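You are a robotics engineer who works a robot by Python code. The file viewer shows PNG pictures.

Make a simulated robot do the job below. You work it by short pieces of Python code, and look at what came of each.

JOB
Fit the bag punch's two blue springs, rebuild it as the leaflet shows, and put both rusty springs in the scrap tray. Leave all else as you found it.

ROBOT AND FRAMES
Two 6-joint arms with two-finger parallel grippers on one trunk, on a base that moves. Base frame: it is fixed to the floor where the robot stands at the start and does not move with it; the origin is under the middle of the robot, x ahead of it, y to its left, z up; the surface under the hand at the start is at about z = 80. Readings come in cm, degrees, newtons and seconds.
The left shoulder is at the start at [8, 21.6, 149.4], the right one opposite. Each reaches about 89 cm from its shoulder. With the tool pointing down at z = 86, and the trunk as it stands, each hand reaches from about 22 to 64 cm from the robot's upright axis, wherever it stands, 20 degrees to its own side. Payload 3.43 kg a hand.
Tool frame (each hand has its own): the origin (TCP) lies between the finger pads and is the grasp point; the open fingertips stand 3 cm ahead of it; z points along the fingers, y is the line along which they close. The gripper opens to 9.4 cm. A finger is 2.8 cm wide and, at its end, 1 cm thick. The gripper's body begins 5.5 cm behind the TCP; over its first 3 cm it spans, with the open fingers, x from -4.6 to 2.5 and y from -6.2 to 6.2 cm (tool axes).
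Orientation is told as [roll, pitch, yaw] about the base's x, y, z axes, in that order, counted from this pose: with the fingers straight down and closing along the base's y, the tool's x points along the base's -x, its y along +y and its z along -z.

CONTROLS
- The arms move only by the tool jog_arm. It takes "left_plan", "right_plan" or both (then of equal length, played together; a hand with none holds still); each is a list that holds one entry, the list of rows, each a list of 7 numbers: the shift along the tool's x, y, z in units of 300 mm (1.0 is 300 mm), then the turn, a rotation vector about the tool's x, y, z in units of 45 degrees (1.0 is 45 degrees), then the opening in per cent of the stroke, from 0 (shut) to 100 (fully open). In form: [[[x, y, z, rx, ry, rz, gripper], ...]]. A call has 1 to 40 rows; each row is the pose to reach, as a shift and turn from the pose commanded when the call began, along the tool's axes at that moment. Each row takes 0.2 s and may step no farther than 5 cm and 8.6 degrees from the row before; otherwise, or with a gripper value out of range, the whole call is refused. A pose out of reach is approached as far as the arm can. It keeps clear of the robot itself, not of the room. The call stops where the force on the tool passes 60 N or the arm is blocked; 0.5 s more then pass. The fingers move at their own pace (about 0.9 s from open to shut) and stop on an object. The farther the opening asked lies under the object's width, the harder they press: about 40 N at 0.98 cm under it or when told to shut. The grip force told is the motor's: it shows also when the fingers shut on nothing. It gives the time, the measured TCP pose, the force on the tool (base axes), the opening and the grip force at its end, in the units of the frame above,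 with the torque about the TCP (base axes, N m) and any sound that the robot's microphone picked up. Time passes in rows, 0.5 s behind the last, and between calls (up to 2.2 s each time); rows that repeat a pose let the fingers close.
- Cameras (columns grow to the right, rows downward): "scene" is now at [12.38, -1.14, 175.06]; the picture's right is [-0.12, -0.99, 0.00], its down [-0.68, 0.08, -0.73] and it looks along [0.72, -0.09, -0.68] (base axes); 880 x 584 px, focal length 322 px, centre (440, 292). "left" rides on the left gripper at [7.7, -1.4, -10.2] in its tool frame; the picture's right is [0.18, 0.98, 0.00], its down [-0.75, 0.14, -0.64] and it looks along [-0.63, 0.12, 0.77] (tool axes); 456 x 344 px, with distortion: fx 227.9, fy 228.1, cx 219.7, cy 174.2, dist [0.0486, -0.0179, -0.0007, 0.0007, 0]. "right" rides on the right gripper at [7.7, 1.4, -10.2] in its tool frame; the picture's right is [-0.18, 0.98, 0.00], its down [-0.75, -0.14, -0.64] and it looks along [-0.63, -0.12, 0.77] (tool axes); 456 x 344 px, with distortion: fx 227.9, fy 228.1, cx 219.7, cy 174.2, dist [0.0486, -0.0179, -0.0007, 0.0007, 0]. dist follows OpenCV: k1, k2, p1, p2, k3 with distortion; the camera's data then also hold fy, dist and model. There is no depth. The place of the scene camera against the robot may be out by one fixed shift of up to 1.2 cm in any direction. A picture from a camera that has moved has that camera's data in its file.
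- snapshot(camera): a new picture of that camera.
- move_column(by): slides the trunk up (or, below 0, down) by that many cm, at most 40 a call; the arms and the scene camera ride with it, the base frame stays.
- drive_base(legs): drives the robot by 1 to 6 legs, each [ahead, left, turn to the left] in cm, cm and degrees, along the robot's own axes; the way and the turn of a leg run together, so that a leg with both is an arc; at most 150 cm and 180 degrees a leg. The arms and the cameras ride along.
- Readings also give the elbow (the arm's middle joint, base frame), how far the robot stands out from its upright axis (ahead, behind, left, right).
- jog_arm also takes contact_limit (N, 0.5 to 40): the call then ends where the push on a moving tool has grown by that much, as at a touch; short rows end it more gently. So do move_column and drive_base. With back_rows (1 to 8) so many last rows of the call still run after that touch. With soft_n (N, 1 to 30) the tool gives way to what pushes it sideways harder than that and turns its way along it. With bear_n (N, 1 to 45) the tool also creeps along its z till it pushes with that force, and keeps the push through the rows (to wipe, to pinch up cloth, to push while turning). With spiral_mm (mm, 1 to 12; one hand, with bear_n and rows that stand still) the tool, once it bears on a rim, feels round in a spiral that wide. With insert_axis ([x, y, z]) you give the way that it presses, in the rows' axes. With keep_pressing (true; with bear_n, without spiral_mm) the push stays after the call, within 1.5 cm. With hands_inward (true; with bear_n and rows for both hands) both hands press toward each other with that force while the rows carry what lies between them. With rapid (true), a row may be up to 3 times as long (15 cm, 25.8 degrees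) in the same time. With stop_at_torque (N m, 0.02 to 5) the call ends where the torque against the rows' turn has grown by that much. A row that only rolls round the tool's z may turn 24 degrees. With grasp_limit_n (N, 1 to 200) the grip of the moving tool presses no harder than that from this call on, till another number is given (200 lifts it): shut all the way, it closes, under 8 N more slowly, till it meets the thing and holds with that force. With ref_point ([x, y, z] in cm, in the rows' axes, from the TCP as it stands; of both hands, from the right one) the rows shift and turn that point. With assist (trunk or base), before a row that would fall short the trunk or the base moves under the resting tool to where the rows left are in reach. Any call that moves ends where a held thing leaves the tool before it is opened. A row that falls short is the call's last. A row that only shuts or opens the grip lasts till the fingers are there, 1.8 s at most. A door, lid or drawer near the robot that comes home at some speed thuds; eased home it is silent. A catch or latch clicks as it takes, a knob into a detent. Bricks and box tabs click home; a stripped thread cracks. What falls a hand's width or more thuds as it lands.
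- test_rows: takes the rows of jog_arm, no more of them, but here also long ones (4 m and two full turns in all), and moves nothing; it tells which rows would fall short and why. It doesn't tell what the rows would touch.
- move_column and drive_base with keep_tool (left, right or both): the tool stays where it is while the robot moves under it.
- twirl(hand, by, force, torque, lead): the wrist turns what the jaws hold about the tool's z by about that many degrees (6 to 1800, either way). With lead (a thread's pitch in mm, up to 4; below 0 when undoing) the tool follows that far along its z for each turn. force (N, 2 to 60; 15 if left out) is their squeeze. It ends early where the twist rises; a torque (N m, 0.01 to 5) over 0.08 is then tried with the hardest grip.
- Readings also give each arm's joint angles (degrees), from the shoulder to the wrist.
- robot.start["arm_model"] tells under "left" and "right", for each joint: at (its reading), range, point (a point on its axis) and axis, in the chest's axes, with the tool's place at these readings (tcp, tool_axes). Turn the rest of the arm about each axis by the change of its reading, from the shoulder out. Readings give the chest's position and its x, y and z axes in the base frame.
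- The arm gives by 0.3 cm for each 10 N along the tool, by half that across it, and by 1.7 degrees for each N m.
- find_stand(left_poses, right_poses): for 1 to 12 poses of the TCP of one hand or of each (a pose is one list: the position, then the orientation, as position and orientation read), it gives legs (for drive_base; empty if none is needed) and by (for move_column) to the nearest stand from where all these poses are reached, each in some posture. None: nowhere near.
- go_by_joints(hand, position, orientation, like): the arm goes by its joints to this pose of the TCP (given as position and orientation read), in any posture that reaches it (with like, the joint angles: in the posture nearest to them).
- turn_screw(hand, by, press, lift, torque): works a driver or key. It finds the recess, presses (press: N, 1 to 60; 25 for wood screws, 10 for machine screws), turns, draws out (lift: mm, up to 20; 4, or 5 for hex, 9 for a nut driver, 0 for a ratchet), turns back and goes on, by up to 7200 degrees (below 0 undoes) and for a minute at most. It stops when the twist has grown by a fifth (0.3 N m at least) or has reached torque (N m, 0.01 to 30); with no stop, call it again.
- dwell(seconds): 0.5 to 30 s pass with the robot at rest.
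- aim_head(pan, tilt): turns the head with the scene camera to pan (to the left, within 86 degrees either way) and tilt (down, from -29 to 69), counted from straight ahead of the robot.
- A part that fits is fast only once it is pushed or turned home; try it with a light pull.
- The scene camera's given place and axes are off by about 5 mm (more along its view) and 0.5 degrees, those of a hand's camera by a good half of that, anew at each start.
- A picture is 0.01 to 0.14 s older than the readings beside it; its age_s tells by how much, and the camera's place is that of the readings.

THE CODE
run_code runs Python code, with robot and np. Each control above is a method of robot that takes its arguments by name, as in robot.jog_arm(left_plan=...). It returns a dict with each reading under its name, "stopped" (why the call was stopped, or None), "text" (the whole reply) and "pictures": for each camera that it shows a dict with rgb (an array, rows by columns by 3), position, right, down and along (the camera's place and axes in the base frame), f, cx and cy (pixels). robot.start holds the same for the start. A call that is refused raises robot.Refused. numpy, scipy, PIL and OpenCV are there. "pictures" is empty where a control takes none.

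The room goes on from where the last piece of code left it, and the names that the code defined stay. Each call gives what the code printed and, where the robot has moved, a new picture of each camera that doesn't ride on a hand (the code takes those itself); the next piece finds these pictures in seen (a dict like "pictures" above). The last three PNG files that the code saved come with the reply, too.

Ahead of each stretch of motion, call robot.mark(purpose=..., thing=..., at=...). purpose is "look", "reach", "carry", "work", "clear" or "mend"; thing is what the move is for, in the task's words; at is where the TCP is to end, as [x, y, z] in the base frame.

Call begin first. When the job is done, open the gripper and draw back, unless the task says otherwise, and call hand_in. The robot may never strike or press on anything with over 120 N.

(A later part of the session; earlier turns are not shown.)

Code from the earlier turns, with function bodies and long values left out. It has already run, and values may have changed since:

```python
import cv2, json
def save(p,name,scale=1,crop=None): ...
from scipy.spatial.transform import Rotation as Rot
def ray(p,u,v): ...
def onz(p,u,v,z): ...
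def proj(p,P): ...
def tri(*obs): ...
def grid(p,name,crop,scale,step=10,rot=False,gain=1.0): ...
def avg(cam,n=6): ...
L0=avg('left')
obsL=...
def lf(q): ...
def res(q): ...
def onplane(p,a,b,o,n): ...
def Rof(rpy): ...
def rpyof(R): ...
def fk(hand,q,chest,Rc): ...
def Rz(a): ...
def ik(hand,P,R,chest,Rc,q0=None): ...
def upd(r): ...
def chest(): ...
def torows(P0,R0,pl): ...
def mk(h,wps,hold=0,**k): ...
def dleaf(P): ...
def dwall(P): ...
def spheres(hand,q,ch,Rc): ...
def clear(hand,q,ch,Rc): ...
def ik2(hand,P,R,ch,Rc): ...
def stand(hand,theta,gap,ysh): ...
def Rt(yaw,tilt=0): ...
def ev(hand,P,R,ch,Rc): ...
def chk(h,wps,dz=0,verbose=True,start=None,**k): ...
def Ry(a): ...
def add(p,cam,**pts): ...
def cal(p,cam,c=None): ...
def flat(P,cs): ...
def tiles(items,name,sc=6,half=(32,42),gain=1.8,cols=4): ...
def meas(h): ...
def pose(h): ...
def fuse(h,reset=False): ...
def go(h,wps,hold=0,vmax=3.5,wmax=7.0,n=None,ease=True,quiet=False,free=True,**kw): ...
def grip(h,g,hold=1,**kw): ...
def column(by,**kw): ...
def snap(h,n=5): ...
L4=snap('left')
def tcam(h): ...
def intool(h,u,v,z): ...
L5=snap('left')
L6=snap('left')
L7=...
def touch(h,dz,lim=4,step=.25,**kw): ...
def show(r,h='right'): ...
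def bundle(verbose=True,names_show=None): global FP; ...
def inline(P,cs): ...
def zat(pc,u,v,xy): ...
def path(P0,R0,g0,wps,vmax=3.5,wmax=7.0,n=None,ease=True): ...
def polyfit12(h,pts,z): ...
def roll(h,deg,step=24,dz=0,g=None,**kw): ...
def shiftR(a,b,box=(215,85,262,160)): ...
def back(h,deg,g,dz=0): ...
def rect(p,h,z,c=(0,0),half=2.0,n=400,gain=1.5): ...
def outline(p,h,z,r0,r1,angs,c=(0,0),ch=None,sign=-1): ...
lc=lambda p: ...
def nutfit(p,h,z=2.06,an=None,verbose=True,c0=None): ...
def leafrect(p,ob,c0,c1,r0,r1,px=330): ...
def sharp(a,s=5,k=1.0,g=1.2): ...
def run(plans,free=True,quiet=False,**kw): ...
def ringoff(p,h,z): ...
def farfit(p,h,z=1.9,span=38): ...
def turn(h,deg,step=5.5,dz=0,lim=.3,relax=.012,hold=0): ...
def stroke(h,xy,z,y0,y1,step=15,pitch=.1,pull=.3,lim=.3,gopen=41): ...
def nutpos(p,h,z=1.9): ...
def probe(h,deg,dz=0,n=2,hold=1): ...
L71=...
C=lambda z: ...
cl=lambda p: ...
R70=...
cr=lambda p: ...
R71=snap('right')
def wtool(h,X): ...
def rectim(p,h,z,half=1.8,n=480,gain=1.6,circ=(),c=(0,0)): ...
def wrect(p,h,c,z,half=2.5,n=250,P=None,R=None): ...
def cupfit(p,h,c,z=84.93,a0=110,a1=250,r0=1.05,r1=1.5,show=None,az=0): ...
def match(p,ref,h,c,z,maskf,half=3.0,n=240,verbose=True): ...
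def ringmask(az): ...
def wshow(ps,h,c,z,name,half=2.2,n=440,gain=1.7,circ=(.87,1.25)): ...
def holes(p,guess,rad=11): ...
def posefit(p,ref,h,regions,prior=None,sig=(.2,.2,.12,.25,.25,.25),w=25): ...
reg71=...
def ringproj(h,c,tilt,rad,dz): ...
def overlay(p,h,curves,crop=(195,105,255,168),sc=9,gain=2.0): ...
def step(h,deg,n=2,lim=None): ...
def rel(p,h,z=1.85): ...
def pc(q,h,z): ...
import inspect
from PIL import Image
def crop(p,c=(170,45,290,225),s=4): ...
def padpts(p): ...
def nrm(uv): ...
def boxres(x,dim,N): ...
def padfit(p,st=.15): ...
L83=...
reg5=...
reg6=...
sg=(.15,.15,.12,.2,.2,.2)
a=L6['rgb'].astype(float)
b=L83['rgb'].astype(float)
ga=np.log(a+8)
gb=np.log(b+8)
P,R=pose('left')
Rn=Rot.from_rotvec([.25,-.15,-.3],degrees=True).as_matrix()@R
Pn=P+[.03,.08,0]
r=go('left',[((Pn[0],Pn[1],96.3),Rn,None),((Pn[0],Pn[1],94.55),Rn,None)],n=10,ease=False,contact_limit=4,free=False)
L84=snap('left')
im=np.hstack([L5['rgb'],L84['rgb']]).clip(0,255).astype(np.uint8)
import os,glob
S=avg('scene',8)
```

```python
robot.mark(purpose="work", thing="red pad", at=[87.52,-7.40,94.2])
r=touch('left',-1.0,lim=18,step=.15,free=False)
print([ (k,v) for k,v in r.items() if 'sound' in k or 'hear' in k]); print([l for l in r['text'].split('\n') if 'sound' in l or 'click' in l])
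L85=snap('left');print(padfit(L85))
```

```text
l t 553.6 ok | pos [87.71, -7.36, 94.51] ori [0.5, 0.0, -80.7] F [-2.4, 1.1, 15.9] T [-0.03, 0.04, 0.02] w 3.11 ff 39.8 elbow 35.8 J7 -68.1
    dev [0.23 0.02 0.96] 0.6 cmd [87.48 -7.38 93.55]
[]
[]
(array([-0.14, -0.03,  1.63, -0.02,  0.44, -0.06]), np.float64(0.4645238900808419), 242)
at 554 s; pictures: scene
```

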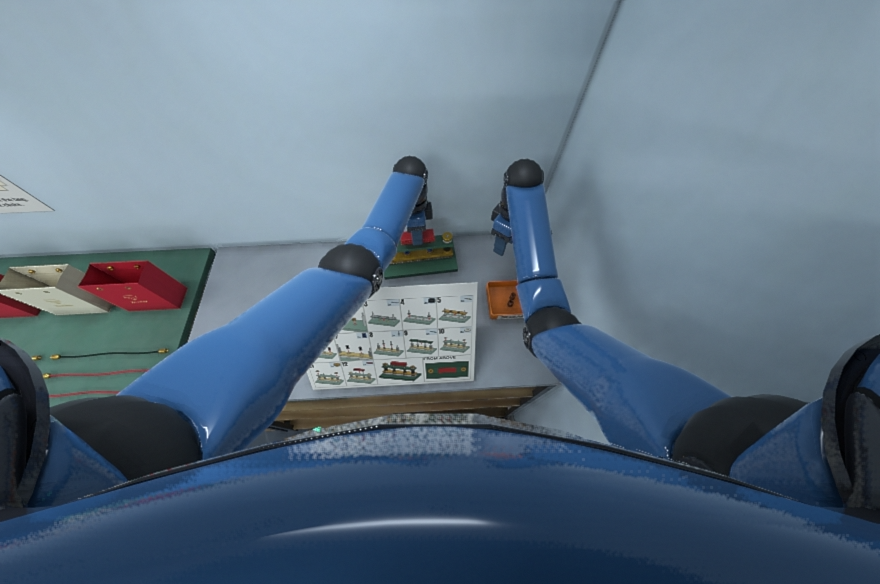

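```python
r=touch('left',-0.7,lim=13,step=.15,free=False)
print([l for l in r['text'].split('\n') if 'sound' in l or 'click' in l])
L86=snap('left');print(padfit(L86))
```

```text
l t 554.8 ok | pos [87.75, -7.37, 94.5] ori [0.6, 0.0, -80.7] F [-5.6, 0.1, 27.4] T [0.01, 0.09, 0.04] w 3.11 ff 40.2 elbow 33.6 J7 -68.1
    dev [0.27 0.01 1.65] 0.7 cmd [87.48 -7.38 92.85]
[]
(array([-0.14, -0.03,  1.63, -0.01,  0.43, -0.05]), np.float64(0.4552179306634099), 242)
at 555 s; pictures: scene
```

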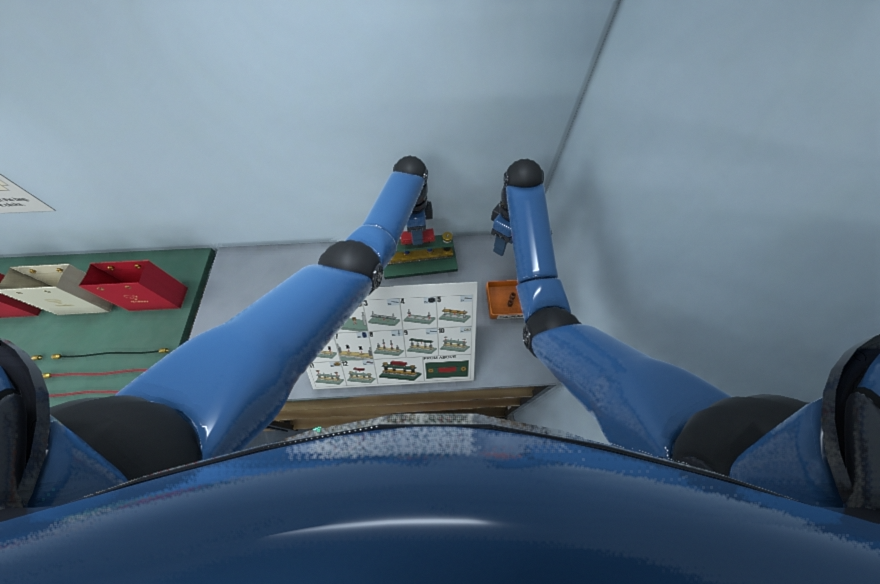

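```python
robot.mark(purpose="work", thing="red pad", at=[87.55,-7.38,94.85])
P,R=pose('left')
r=go('left',[((P[0]+.04,P[1],94.88),None,None)],n=4,hold=2,free=False)
print([l for l in r['text'].split('\n') if 'sound' in l or 'click' in l])
L87=snap('left');print(padfit(L87))
posefit(L87,L86,'left',reg5[:5],sig=sg,w=12);posefit(L86,L5,'left',reg5[:5],sig=sg,w=12)
```

```text
l t 556.0 ok | pos [87.48, -7.21, 94.89] ori [0.2, 0.3, -80.9] F [0.4, -0.3, -1.0] T [-0.02, 0.0, 0.0] w 3.11 ff 40.1 elbow 39.3 J7 -68.2
    dev [-0.04  0.17  0.01] 0.3 cmd [87.52 -7.38 94.88]
[]
(array([-0.14, -0.03,  1.63, -0.01,  0.47, -0.03]), np.float64(0.43645609119226186), 237)
prior [-0.27  0.16  0.39  0.23  0.44 -0.2 ] fit [-0.14  0.28  0.37  0.01  0.49  0.11] sd [0.02 0.03 0.02 0.09 0.09 0.05]
prior [ 0.19  0.01 -0.09  0.08 -0.49  0.2 ] fit [ 0.18 -0.36  0.    0.37 -0.46 -0.26] sd [0.02 0.03 0.02 0.08 0.08 0.04]
at 556 s; pictures: scene
```

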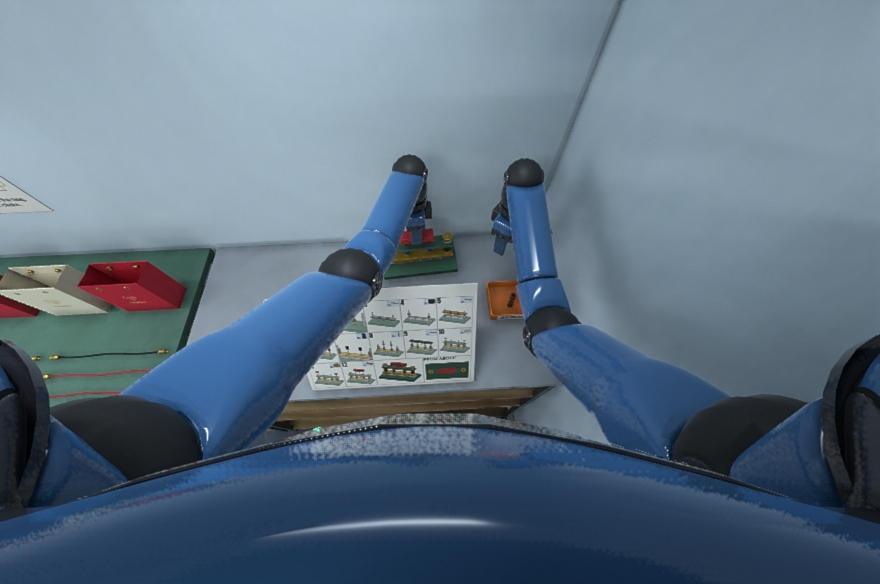

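```python
R90=snap('right',8);grid(R90,'m.png',(0,0,456,344),3,50)
print('L5 vs L4');posefit(L5,L4,'left',reg5[:5],sig=sg,w=12)
print('L84 vs L5');posefit(L84,L5,'left',reg5[:5],sig=sg,w=12)
print('L85 vs L5');posefit(L85,L5,'left',reg5[:5],sig=sg,w=12)
print('L87 vs L5');posefit(L87,L5,'left',reg5[:5],sig=sg,w=12)
S7=avg('scene',10)
def cr2(p,c,s): return np.array(Image.fromarray(p['rgb'].clip(0,255).astype(np.uint8)).crop(c).resize(((c[2]-c[0])*s,(c[3]-c[1])*s),Image.BICUBIC))
Image.fromarray(np.hstack([cr2(S,(380,215,465,285),10),cr2(S7,(380,215,465,285),10)])).save('m2.png')
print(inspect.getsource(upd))
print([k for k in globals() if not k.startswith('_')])
```

```text
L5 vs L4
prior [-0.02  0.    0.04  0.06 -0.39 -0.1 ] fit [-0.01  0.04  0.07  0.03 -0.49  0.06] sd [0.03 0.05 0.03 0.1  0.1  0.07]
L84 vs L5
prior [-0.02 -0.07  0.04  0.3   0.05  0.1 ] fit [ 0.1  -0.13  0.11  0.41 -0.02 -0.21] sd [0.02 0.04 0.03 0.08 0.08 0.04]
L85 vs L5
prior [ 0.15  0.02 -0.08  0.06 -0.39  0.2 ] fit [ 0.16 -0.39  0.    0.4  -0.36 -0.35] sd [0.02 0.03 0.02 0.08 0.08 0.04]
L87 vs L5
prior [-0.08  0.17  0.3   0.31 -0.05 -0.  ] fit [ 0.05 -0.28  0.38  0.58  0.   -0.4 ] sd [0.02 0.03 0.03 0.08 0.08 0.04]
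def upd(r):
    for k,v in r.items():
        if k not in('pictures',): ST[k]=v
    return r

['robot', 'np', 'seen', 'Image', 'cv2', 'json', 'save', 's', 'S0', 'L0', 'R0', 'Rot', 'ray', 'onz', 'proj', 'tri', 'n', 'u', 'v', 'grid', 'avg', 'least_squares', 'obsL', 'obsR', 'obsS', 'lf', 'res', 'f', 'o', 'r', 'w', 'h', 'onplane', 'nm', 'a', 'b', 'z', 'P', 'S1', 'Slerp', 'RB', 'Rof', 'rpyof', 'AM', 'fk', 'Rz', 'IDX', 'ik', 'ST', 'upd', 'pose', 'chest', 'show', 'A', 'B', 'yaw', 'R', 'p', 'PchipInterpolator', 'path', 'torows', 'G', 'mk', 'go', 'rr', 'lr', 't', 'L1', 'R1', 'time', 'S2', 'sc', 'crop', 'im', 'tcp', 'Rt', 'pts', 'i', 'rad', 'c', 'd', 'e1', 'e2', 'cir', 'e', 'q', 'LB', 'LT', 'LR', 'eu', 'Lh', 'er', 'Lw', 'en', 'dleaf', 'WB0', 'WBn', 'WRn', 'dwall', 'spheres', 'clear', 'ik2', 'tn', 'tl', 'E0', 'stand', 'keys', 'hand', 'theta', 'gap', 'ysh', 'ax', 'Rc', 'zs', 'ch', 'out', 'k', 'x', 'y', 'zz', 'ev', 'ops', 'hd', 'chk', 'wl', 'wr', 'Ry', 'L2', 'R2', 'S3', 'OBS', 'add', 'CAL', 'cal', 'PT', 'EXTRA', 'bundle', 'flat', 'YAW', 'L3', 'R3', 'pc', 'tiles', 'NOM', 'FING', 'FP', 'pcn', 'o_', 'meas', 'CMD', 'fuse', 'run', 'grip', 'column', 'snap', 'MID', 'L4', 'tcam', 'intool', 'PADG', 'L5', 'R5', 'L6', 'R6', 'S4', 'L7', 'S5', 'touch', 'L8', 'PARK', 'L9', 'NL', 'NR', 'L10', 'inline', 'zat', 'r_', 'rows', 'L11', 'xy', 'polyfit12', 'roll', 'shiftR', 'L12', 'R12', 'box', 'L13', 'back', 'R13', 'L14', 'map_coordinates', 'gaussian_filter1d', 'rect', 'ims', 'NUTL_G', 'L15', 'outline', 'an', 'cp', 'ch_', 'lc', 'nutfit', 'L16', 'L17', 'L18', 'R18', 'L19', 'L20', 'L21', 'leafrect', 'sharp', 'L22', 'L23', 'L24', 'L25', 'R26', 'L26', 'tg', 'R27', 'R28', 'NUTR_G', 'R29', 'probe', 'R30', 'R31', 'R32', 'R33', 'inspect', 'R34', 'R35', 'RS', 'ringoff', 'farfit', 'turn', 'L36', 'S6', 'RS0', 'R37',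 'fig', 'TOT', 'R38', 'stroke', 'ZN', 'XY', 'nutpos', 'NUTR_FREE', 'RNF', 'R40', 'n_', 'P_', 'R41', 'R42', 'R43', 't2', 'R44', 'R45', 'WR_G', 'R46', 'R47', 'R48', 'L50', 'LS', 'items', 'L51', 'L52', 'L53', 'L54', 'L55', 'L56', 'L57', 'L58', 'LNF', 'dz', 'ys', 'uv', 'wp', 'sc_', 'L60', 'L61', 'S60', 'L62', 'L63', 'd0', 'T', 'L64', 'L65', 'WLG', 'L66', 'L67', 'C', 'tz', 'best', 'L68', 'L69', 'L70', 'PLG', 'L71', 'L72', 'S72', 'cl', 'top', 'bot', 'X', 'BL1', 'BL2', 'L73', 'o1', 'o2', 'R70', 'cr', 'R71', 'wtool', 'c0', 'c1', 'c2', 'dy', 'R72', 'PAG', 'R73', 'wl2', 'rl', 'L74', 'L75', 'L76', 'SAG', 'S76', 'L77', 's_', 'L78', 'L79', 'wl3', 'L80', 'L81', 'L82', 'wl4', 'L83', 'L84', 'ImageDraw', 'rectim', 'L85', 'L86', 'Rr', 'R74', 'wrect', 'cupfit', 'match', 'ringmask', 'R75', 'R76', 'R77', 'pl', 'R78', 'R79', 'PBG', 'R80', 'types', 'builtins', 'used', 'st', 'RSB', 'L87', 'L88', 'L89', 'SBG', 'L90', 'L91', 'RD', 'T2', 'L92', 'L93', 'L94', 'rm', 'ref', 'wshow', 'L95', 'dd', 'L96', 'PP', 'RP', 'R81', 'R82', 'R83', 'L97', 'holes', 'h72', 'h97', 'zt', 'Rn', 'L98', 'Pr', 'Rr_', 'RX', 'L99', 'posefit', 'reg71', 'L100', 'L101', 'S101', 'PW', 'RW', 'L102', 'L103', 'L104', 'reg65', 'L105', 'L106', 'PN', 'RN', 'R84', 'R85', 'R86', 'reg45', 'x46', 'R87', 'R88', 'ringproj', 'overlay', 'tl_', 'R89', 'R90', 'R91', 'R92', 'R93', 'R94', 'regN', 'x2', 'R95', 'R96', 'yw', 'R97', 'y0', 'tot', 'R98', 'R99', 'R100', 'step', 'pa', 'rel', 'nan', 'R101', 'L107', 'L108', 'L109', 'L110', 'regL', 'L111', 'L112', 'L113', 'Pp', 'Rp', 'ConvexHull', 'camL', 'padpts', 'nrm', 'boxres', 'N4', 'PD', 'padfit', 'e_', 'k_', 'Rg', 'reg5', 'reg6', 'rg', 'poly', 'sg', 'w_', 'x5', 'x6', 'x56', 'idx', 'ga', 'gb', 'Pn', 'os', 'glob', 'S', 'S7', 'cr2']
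at 556 s; pictures: m.png, m2.png
```

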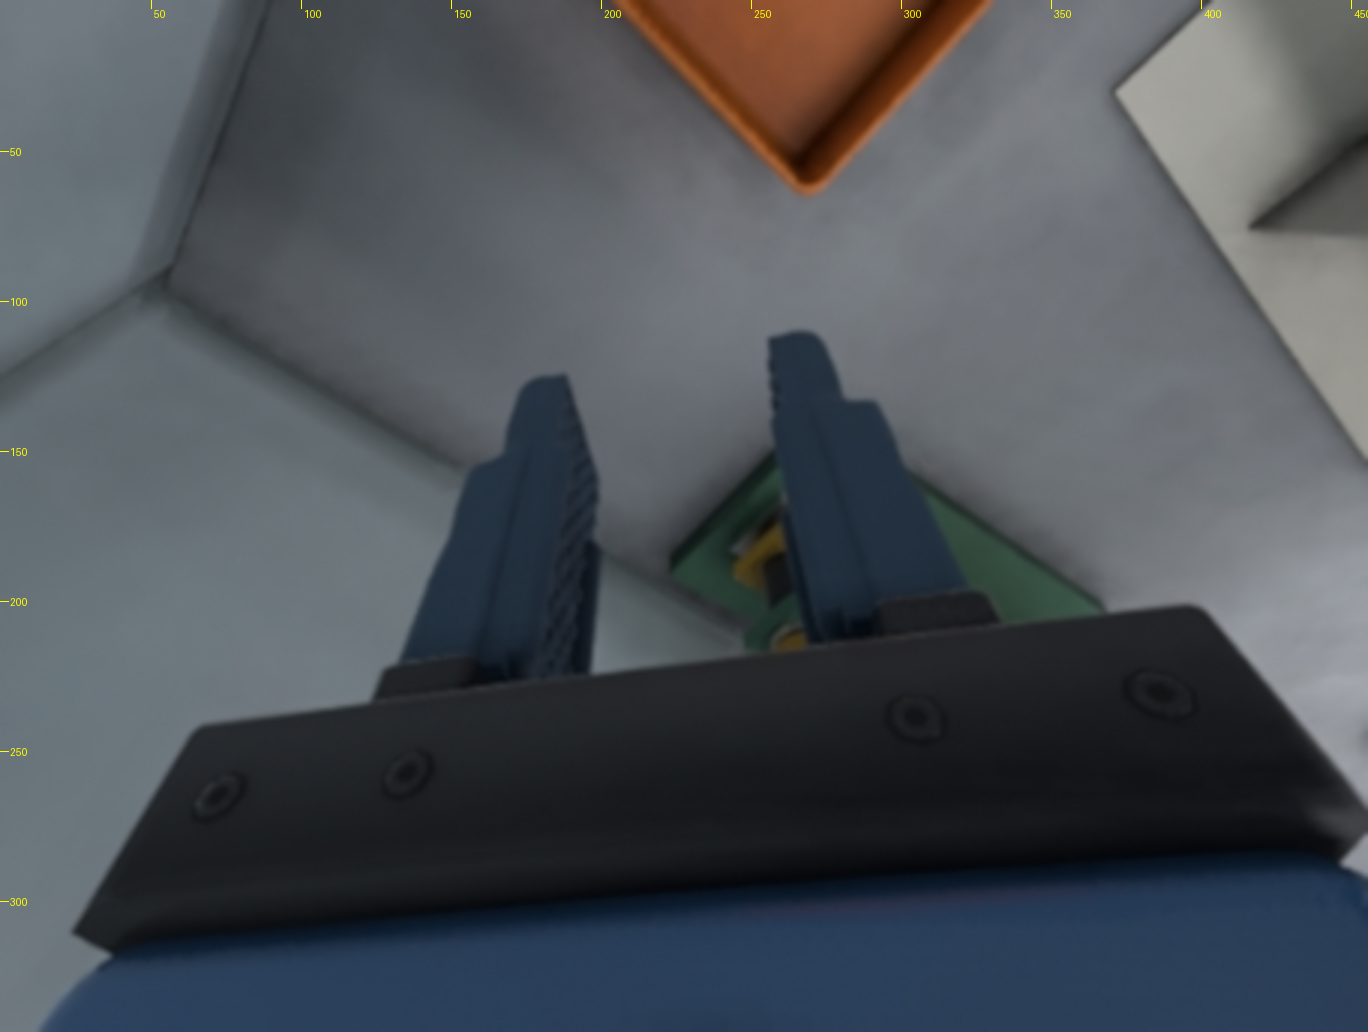

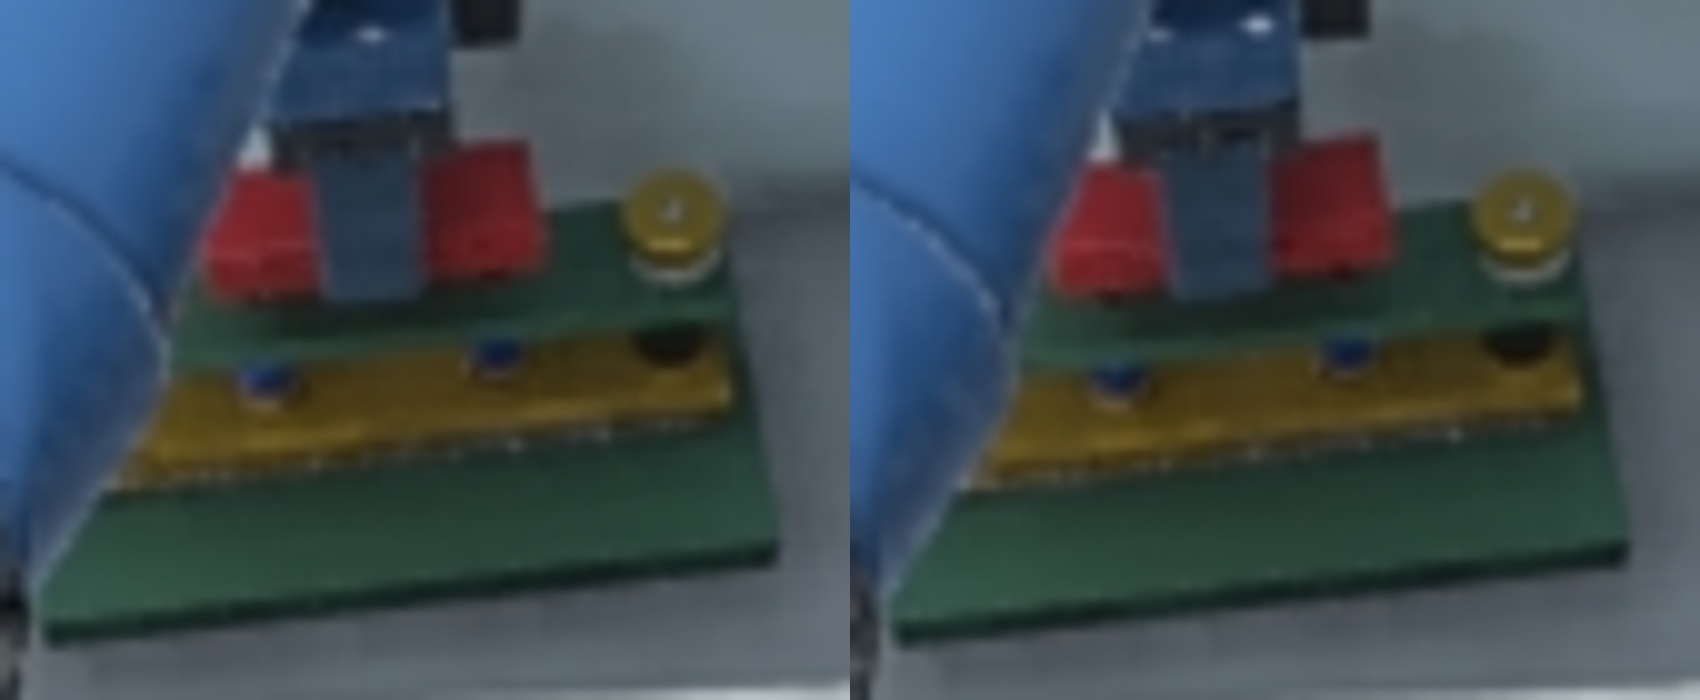

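```python
names=['L0','R0','L1','R1','R5','R6','L7','R70','R71']
ims=[globals()[k]['rgb'].clip(0,255).astype(np.uint8) for k in names]
Image.fromarray(np.vstack([np.hstack(ims[i:i+3]) for i in(0,3,6)])).save('m.png')
print(padfit(L7),L7.get('tcp'))
```

```text
(array([-0.13, -0.01,  1.99, -0.04,  0.77, -0.05]), np.float64(0.11575336389739352), 239) [59.92 46.5  86.48]
at 556 s; pictures: m.png
```

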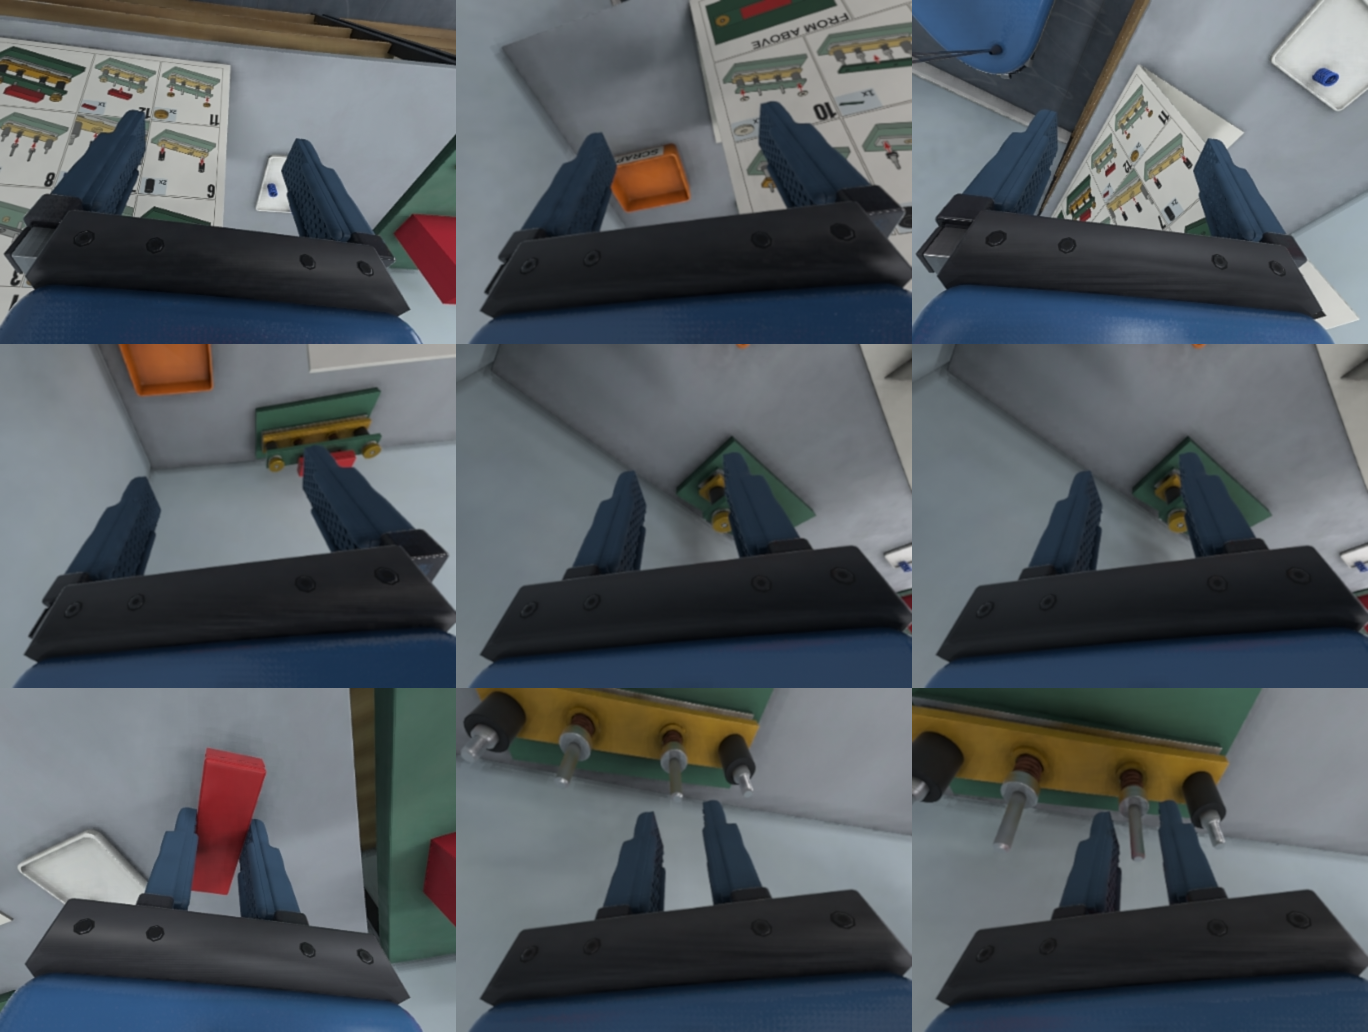

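```python
a=leafrect(L0,obsL,0,3.4,1.9,3.1,px=450)
Image.fromarray(a.clip(0,255).astype(np.uint8)).save('m.png')
b=np.array(Image.fromarray(R71['rgb'].clip(0,255).astype(np.uint8)).crop((0,30,340,190)).resize((1700,800),Image.BICUBIC))
grid(R71,'m2.png',(0,30,340,190),5,10,gain=1.3)
print(R71['tcp'],rpyof(R71['R']),R70['tcp'],rpyof(R70['R']))
```

```text
[86.67 -4.24 92.3 ] [  0.07 -15.05  29.95] [87.09 -3.93 96.81] [ -0.2  -15.    29.93]
at 556 s; pictures: m.png, m2.png
```

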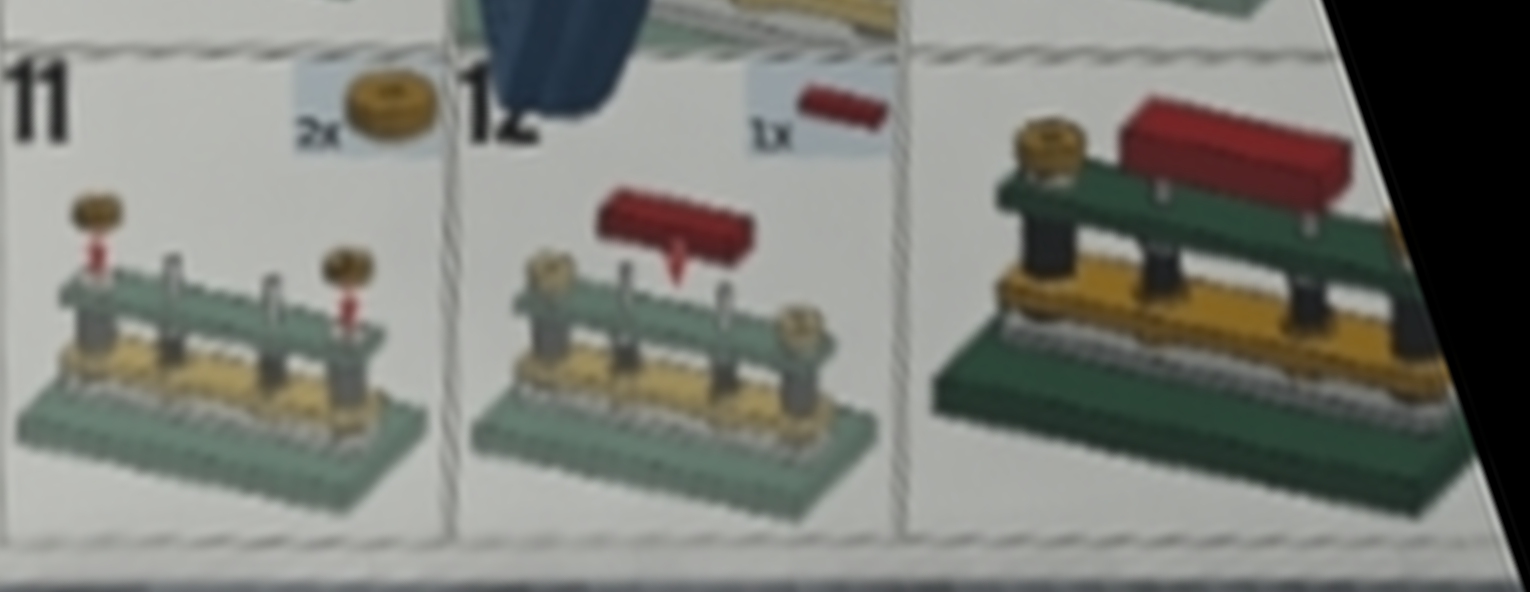

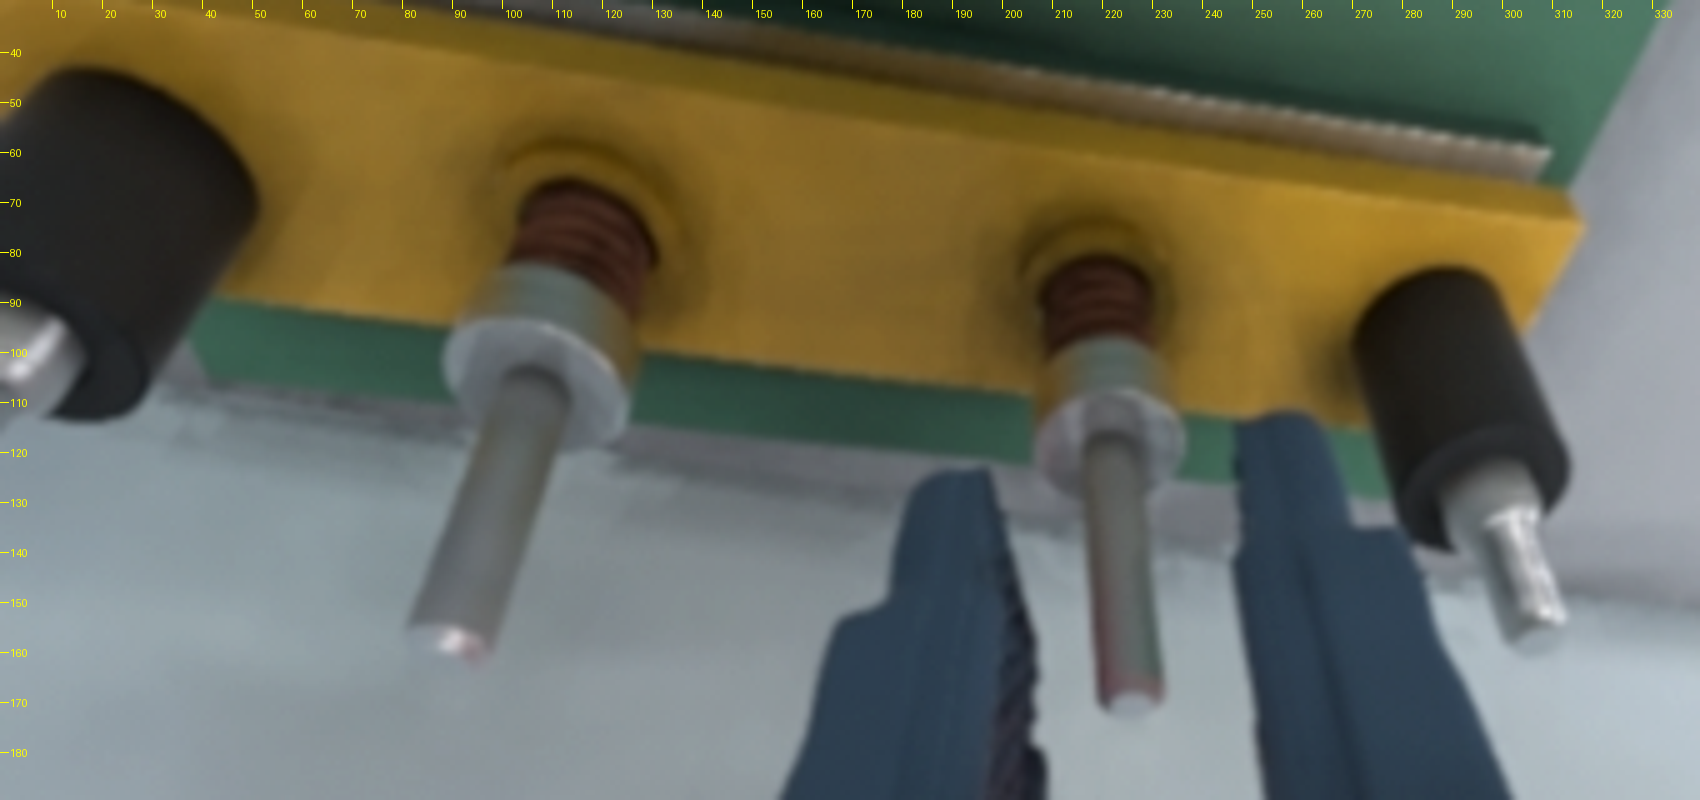

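```python
cR=cal(R71,'right') if 'cal' in globals() else R71
def zon(p,u,v,xy):
    o,d=ray(p,u,v);t=((np.array(xy)-o[:2])@d[:2])/(d[:2]@d[:2]);return (o+t*d).round(2)
print('collar A',zon(cR,221.5,118.5,(86.99,-3.99)),'tube L',zon(cR,295.5,127,(86.16,1.2)),'collar B',zon(cR,107,106,(88.1,-10.88)))
PS=[L4,L5,L84,L85,L86,L87]
Image.fromarray(np.vstack([np.hstack([cr2(p,(180,195,240,232),10) for p in PS[i:i+3]]) for i in(0,3)]+[np.hstack([cr2(p,(225,0,285,20),10) for p in PS[i:i+3]]) for i in(0,3)])).save('m.png')
def postc(p):
    a=p['rgb'].astype(float)[213:228,194:212];w=np.clip(a[...,2]-np.percentile(a[...,2],60)-15,0,None);v,u=np.mgrid[213:228,194:212]
    return (w*u).sum()/w.sum(),(w*v).sum()/w.sum()
for nm,p in zip(('L4','L5','L84','L85','L86','L87'),PS):
    u,v=postc(p);x=padfit(p)[0];zt_=p['meas'][0][2]-90.85;q=intool('left',u,v,zt_)
    print(nm,round(u,2),round(v,2),'post in tool',q.round(2),'pad',x[:3].round(2),'post-pad',(q-x[:3]).round(2),p['meas'][0],rpyof(p['meas'][1]))
```

```text
collar A [87.01 -4.04 87.92] tube L [86.22  1.15 87.95] collar B [ 88.09 -10.9   87.98]
L4 202.26 220.91 post in tool [-9.04  0.1   3.7 ] pad [-0.1   0.07  1.58] post-pad [-8.94  0.03  2.12] [87.58 -7.38 94.55] [ -0.3   0.  -80.8]
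L5 201.81 220.68 post in tool [-9.07  0.06  3.74] pad [-0.11 -0.04  1.53] post-pad [-8.96  0.09  2.21] [87.56 -7.38 94.59] [  0.1   0.  -80.9]
L84 201.1 219.88 post in tool [-9.01 -0.02  3.78] pad [-0.13 -0.03  1.63] post-pad [-8.88  0.01  2.15] [87.54 -7.45 94.63] [  0.1   0.3 -80.8]
L85 200.48 219.71 post in tool [-8.85 -0.09  3.66] pad [-0.14 -0.03  1.63] post-pad [-8.71 -0.06  2.03] [87.71 -7.36 94.51] [  0.5   0.  -80.7]
L86 200.12 219.65 post in tool [-8.83 -0.13  3.65] pad [-0.14 -0.03  1.63] post-pad [-8.7  -0.09  2.02] [87.75 -7.37 94.5 ] [  0.6  -0.  -80.7]
L87 201.85 217.77 post in tool [-9.02  0.04  4.04] pad [-0.14 -0.03  1.63] post-pad [-8.88  0.07  2.41] [87.48 -7.21 94.89] [  0.2   0.3 -80.9]
at 556 s; pictures: m.png
```

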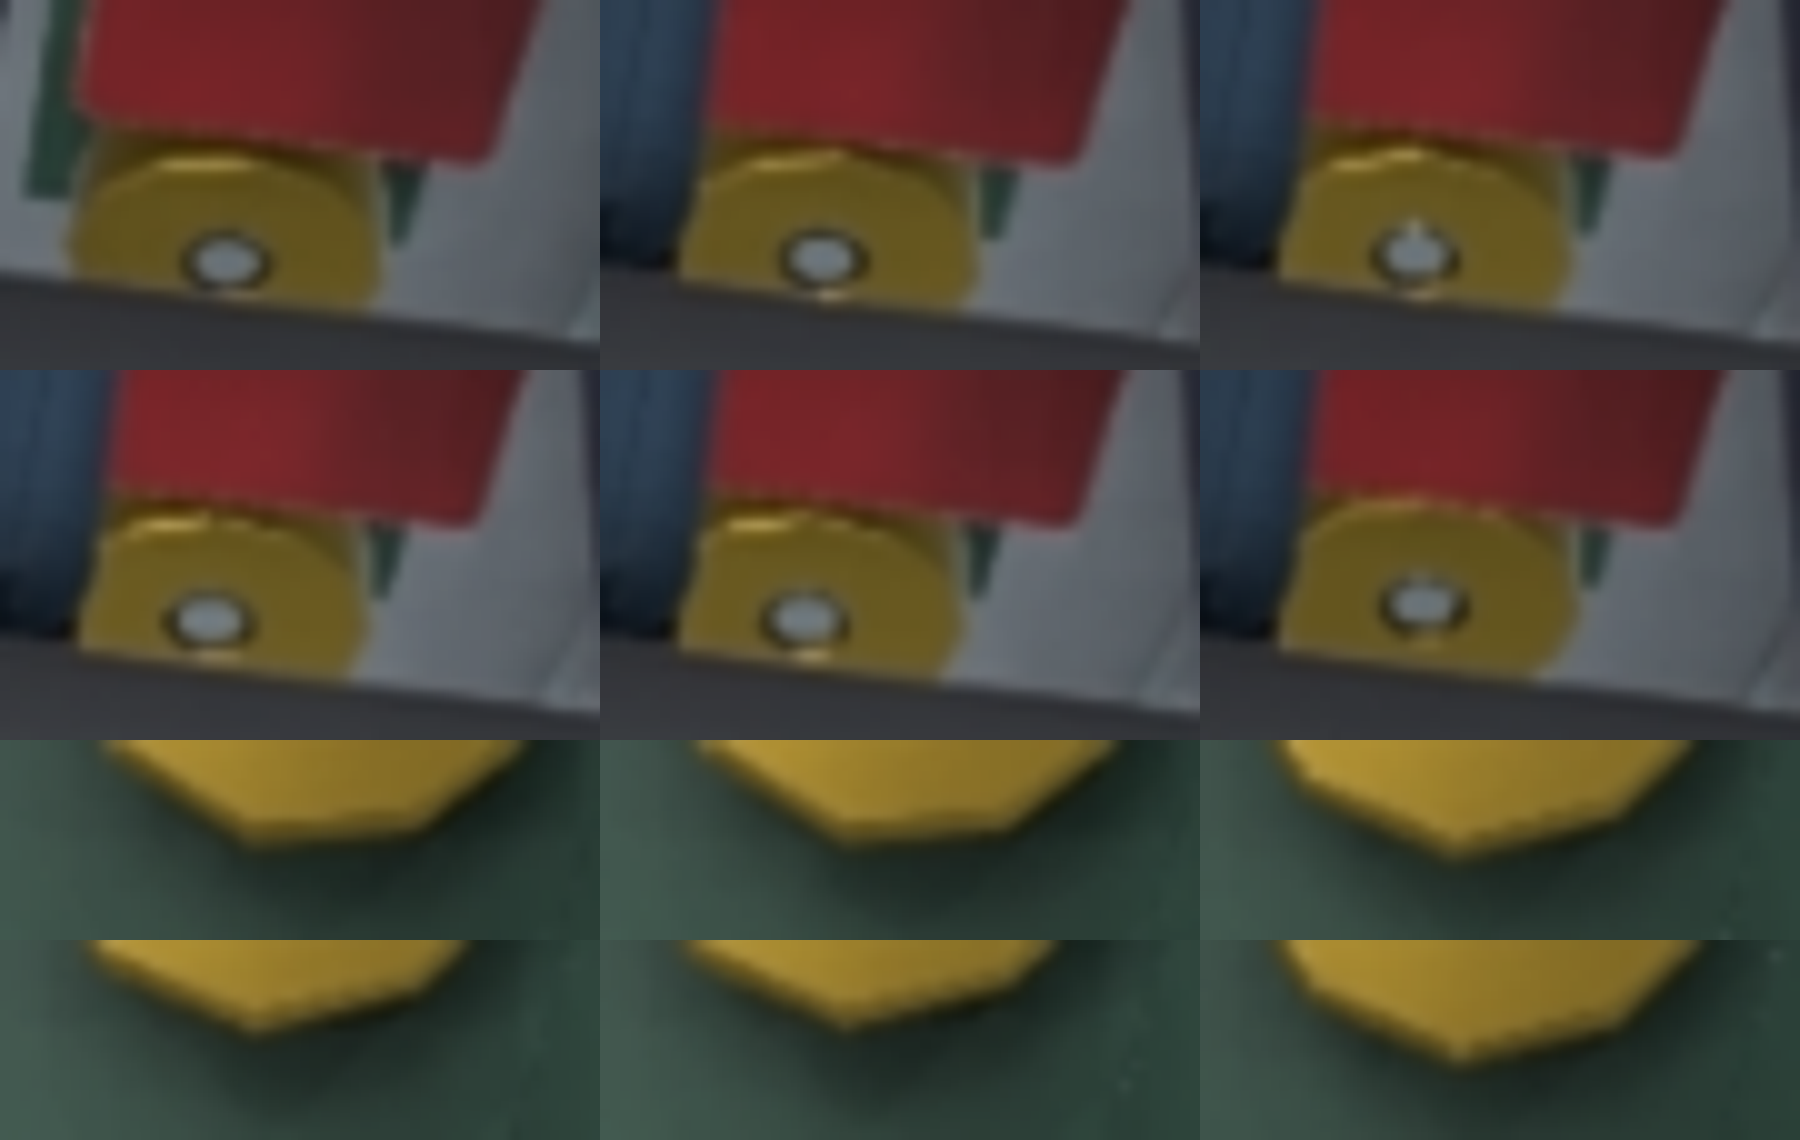

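```python
robot.mark(purpose="work", thing="red pad", at=[87.52,-7.40,97.0])
P,R=pose('left')
r=go('left',[((87.52,-7.40,97.0),None,None)],n=6,contact_limit=6,free=False)
print([l for l in r['text'].split('\n') if 'sound' in l or 'click' in l])
La=snap('left');print(padfit(La))
posefit(La,L83,'left',reg6[:5],sig=sg,w=12);posefit(La,L6,'left',reg6[:5],sig=sg,w=12)
Image.fromarray(np.hstack([cr2(p,(180,0,300,90),5) for p in (L6,L83,La)])).save('m.png')
```

```text
l t 557.5 ok | pos [87.38, -7.4, 97.05] ori [0.2, 0.2, -80.9] F [0.4, -0.2, -1.1] T [0.02, -0.03, 0.0] w 3.11 ff 39.9 elbow 45.1 J7 -68.2
    dev [-0.14  0.    0.05] 0.3 cmd [87.52 -7.4  97.  ]
[]
(array([-0.13, -0.04,  1.61,  0.09,  0.24,  0.03]), np.float64(0.4085370339021749), 238)
prior [-0.01  0.12  0.02  0.57 -0.41 -0.6 ] fit [ 0.01 -0.02 -0.09  0.53 -0.49 -0.55] sd [0.03 0.05 0.03 0.1  0.09 0.06]
prior [-0.03 -0.03  0.14  0.11 -0.08 -0.  ] fit [ 0.18 -0.2   0.1   0.44 -0.12 -0.33] sd [0.03 0.05 0.03 0.1  0.09 0.06]
at 558 s; pictures: scene, m.png
```

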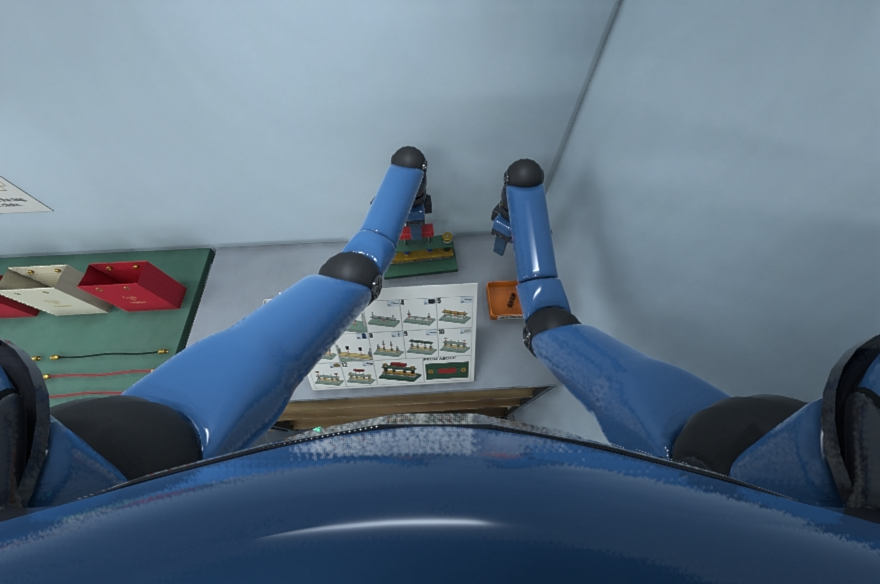

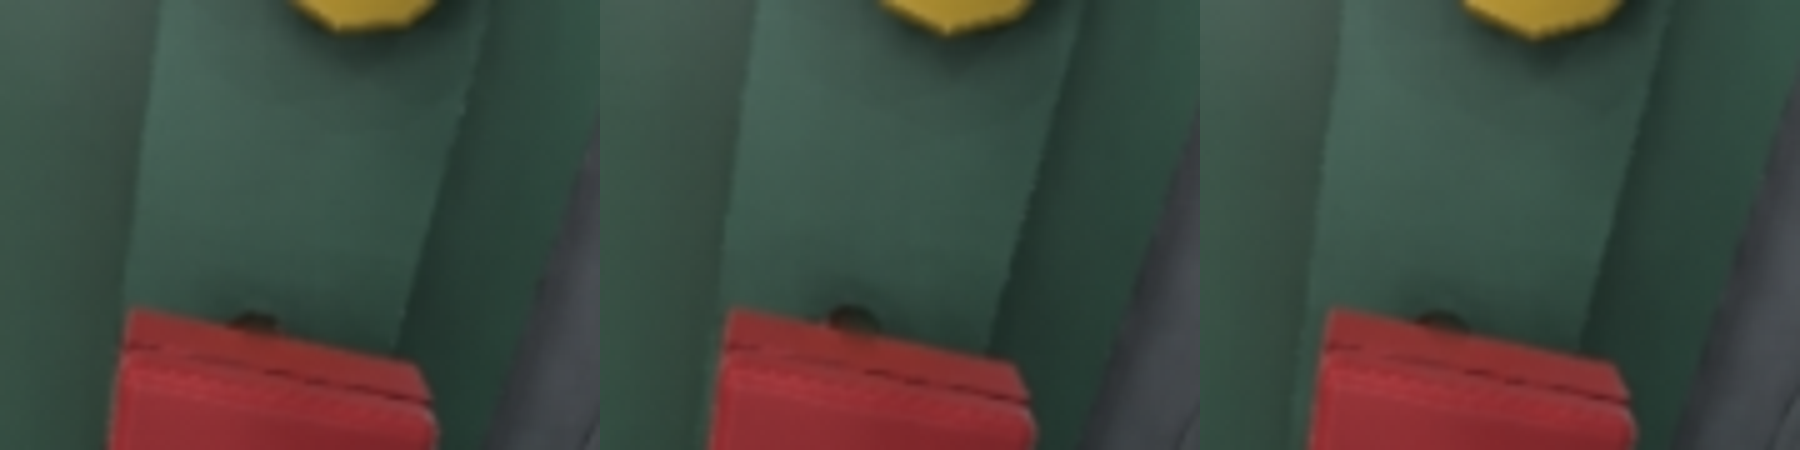

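```python
robot.mark(purpose="work", thing="red pad", at=[87.52,-7.40,94.5])
P,R=pose('left');Rn=Rot.from_rotvec([-.2,.1,.15],degrees=True).as_matrix()@R
r=go('left',[((87.50,-7.37,96.3),Rn,None),((87.50,-7.37,94.62),Rn,None)],n=9,ease=False,contact_limit=4,free=False)
if not r['stopped'] or meas('left')[0][2]<94.75:
    P,R=pose('left')
    r=go('left',[((P[0]-.6,P[1],92.0),None,None)],n=10,ease=False,contact_limit=40,free=False)
    print([l for l in r['text'].split('\n') if 'sound' in l or 'click' in l])
Lb=snap('left');x=padfit(Lb)[0];u,v=postc(Lb);q=intool('left',u,v,Lb['meas'][0][2]-90.85);print(x.round(2),'post-pad',(q-x[:3]).round(2))
print(r['text'][-400:])
```

```text
l t 559.8 ok | pos [87.63, -7.29, 94.62] ori [0.1, -0.2, -80.8] F [0.4, 0.2, -1.3] T [-0.02, 0.01, -0.02] w 3.11 ff 40.0 elbow 37.7 J7 -68.4
    dev [ 0.13  0.08 -0.  ] 0.3 cmd [87.5  -7.37 94.62]
l t 562.5 STOP | pos [87.76, -7.49, 94.59] ori [0.5, -0.3, -80.8] F [-2.6, 1.1, 6.2] T [-0.06, 0.12, -0.02] w 3.11 ff 39.6 elbow 36.7 J7 -68.3
   >> ["stopped in row 10 (left hand): the force on the tool changed by as much as was asked; the commanded pose now lies on the row's line, as far along as the tool got"]
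    dev [ 0.26 -0.12 -0.03] 0.7 cmd [87.5  -7.37 94.62]
[]
[-0.14 -0.04  1.62 -0.02  0.8  -0.  ] post-pad [-8.67 -0.14  2.12]
]
robot x, y, heading: [21.13, -16.03, 2.1]
stands out: [71.9, 37.8, 37.2, 37.1]
chest position: [20.97, -15.94, 143.1]
chest axes: [[0.9995, 0.0324, 0.0009], [-0.0324, 0.9995, -0.0002], [-0.0009, 0.0001, 1.0]]
head pan, tilt: [0.1, 62.0]
stopped in row 10 (left hand): the force on the tool changed by as much as was asked; the commanded pose now lies on the row's line, as far along as the tool got
at 563 s; pictures: scene
```

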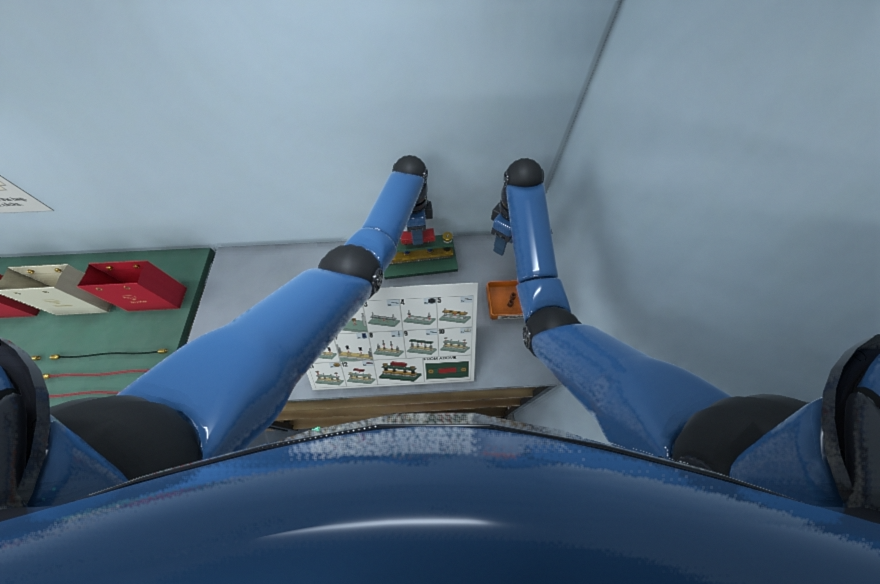

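```python
robot.mark(purpose="work", thing="red pad", at=[87.6,-7.40,94.9])
F0=r['left_ft_force'][2]
r=run({'left':[[0,0,-.08*(i+1)/30,0,0,0,0.] for i in range(9)]},free=False,contact_limit=float(F0+1+3))
Lc=snap('left');x=padfit(Lc)[0];u,v=postc(Lc);q=intool('left',u,v,Lc['meas'][0][2]-90.85);print(x.round(2),'post-pad',(q-x[:3]).round(2),u,v)
print(r['text'][-300:])
```

```text
l t 564.6 ok | pos [87.73, -7.44, 94.75] ori [0.5, -0.1, -80.8] F [-3.7, -0.2, -1.7] T [-0.02, 0.14, -0.03] w 3.11 ff 39.8 elbow 38.1 J7 -68.2
    dev [ 0.23 -0.07 -0.59] 0.7 cmd [87.5  -7.37 95.34]
[-0.14 -0.03  1.62 -0.02  0.77 -0.02] post-pad [-8.66 -0.08  2.28] 200.47674418604652 217.3076109936575
 the tool's z of: [100.0, -240.0]
trunk travel left (down, up): [-76.4, 7.6]
robot x, y, heading: [21.12, -16.04, 2.1]
stands out: [71.9, 37.8, 37.2, 37.1]
chest position: [21.08, -16.04, 143.08]
chest axes: [[0.9995, 0.0323, 0.0], [-0.0323, 0.9995, 0.0], [0.0, 0.0, 1.0]]
head pan, tilt: [0.1, 62.0]
at 565 s; pictures: scene
```

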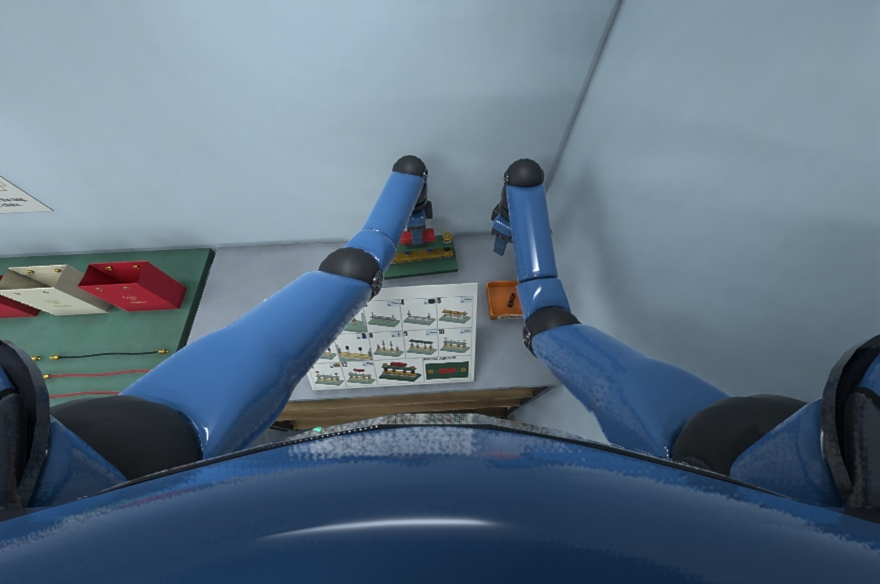

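```python
P,R=pose('left')
r=go('left',[(P+[-.22,0,.25],None,None)],n=2,hold=2,ease=False,free=False)
Ld=snap('left');x=padfit(Ld)[0];u,v=postc(Ld);q=intool('left',u,v,Ld['meas'][0][2]-90.85);print(x.round(2),'post-pad',(q-x[:3]).round(2),u,v)
print([l for l in r['text'].split('\n') if 'sound' in l or 'click' in l or 'mean' in l])
```

```text
l t 565.5 ok | pos [87.56, -7.38, 95.07] ori [0.9, -0.2, -80.8] F [-0.3, 0.3, -1.1] T [-0.01, 0.01, 0.02] w 3.11 ff 40.2 elbow 41.1 J7 -68.1
    dev [ 0.28 -0.01 -0.52] 1.1 cmd [87.28 -7.37 95.59]
[-0.14 -0.03  1.63 -0.01  0.8  -0.04] post-pad [-9.14  0.31  2.59] 204.11990776325902 218.3466564181399
['left_mean force: [-0.09, 0.12, -0.28]', 'right_mean force: [0.15, 0.39, 0.11]']
at 566 s; pictures: scene
```

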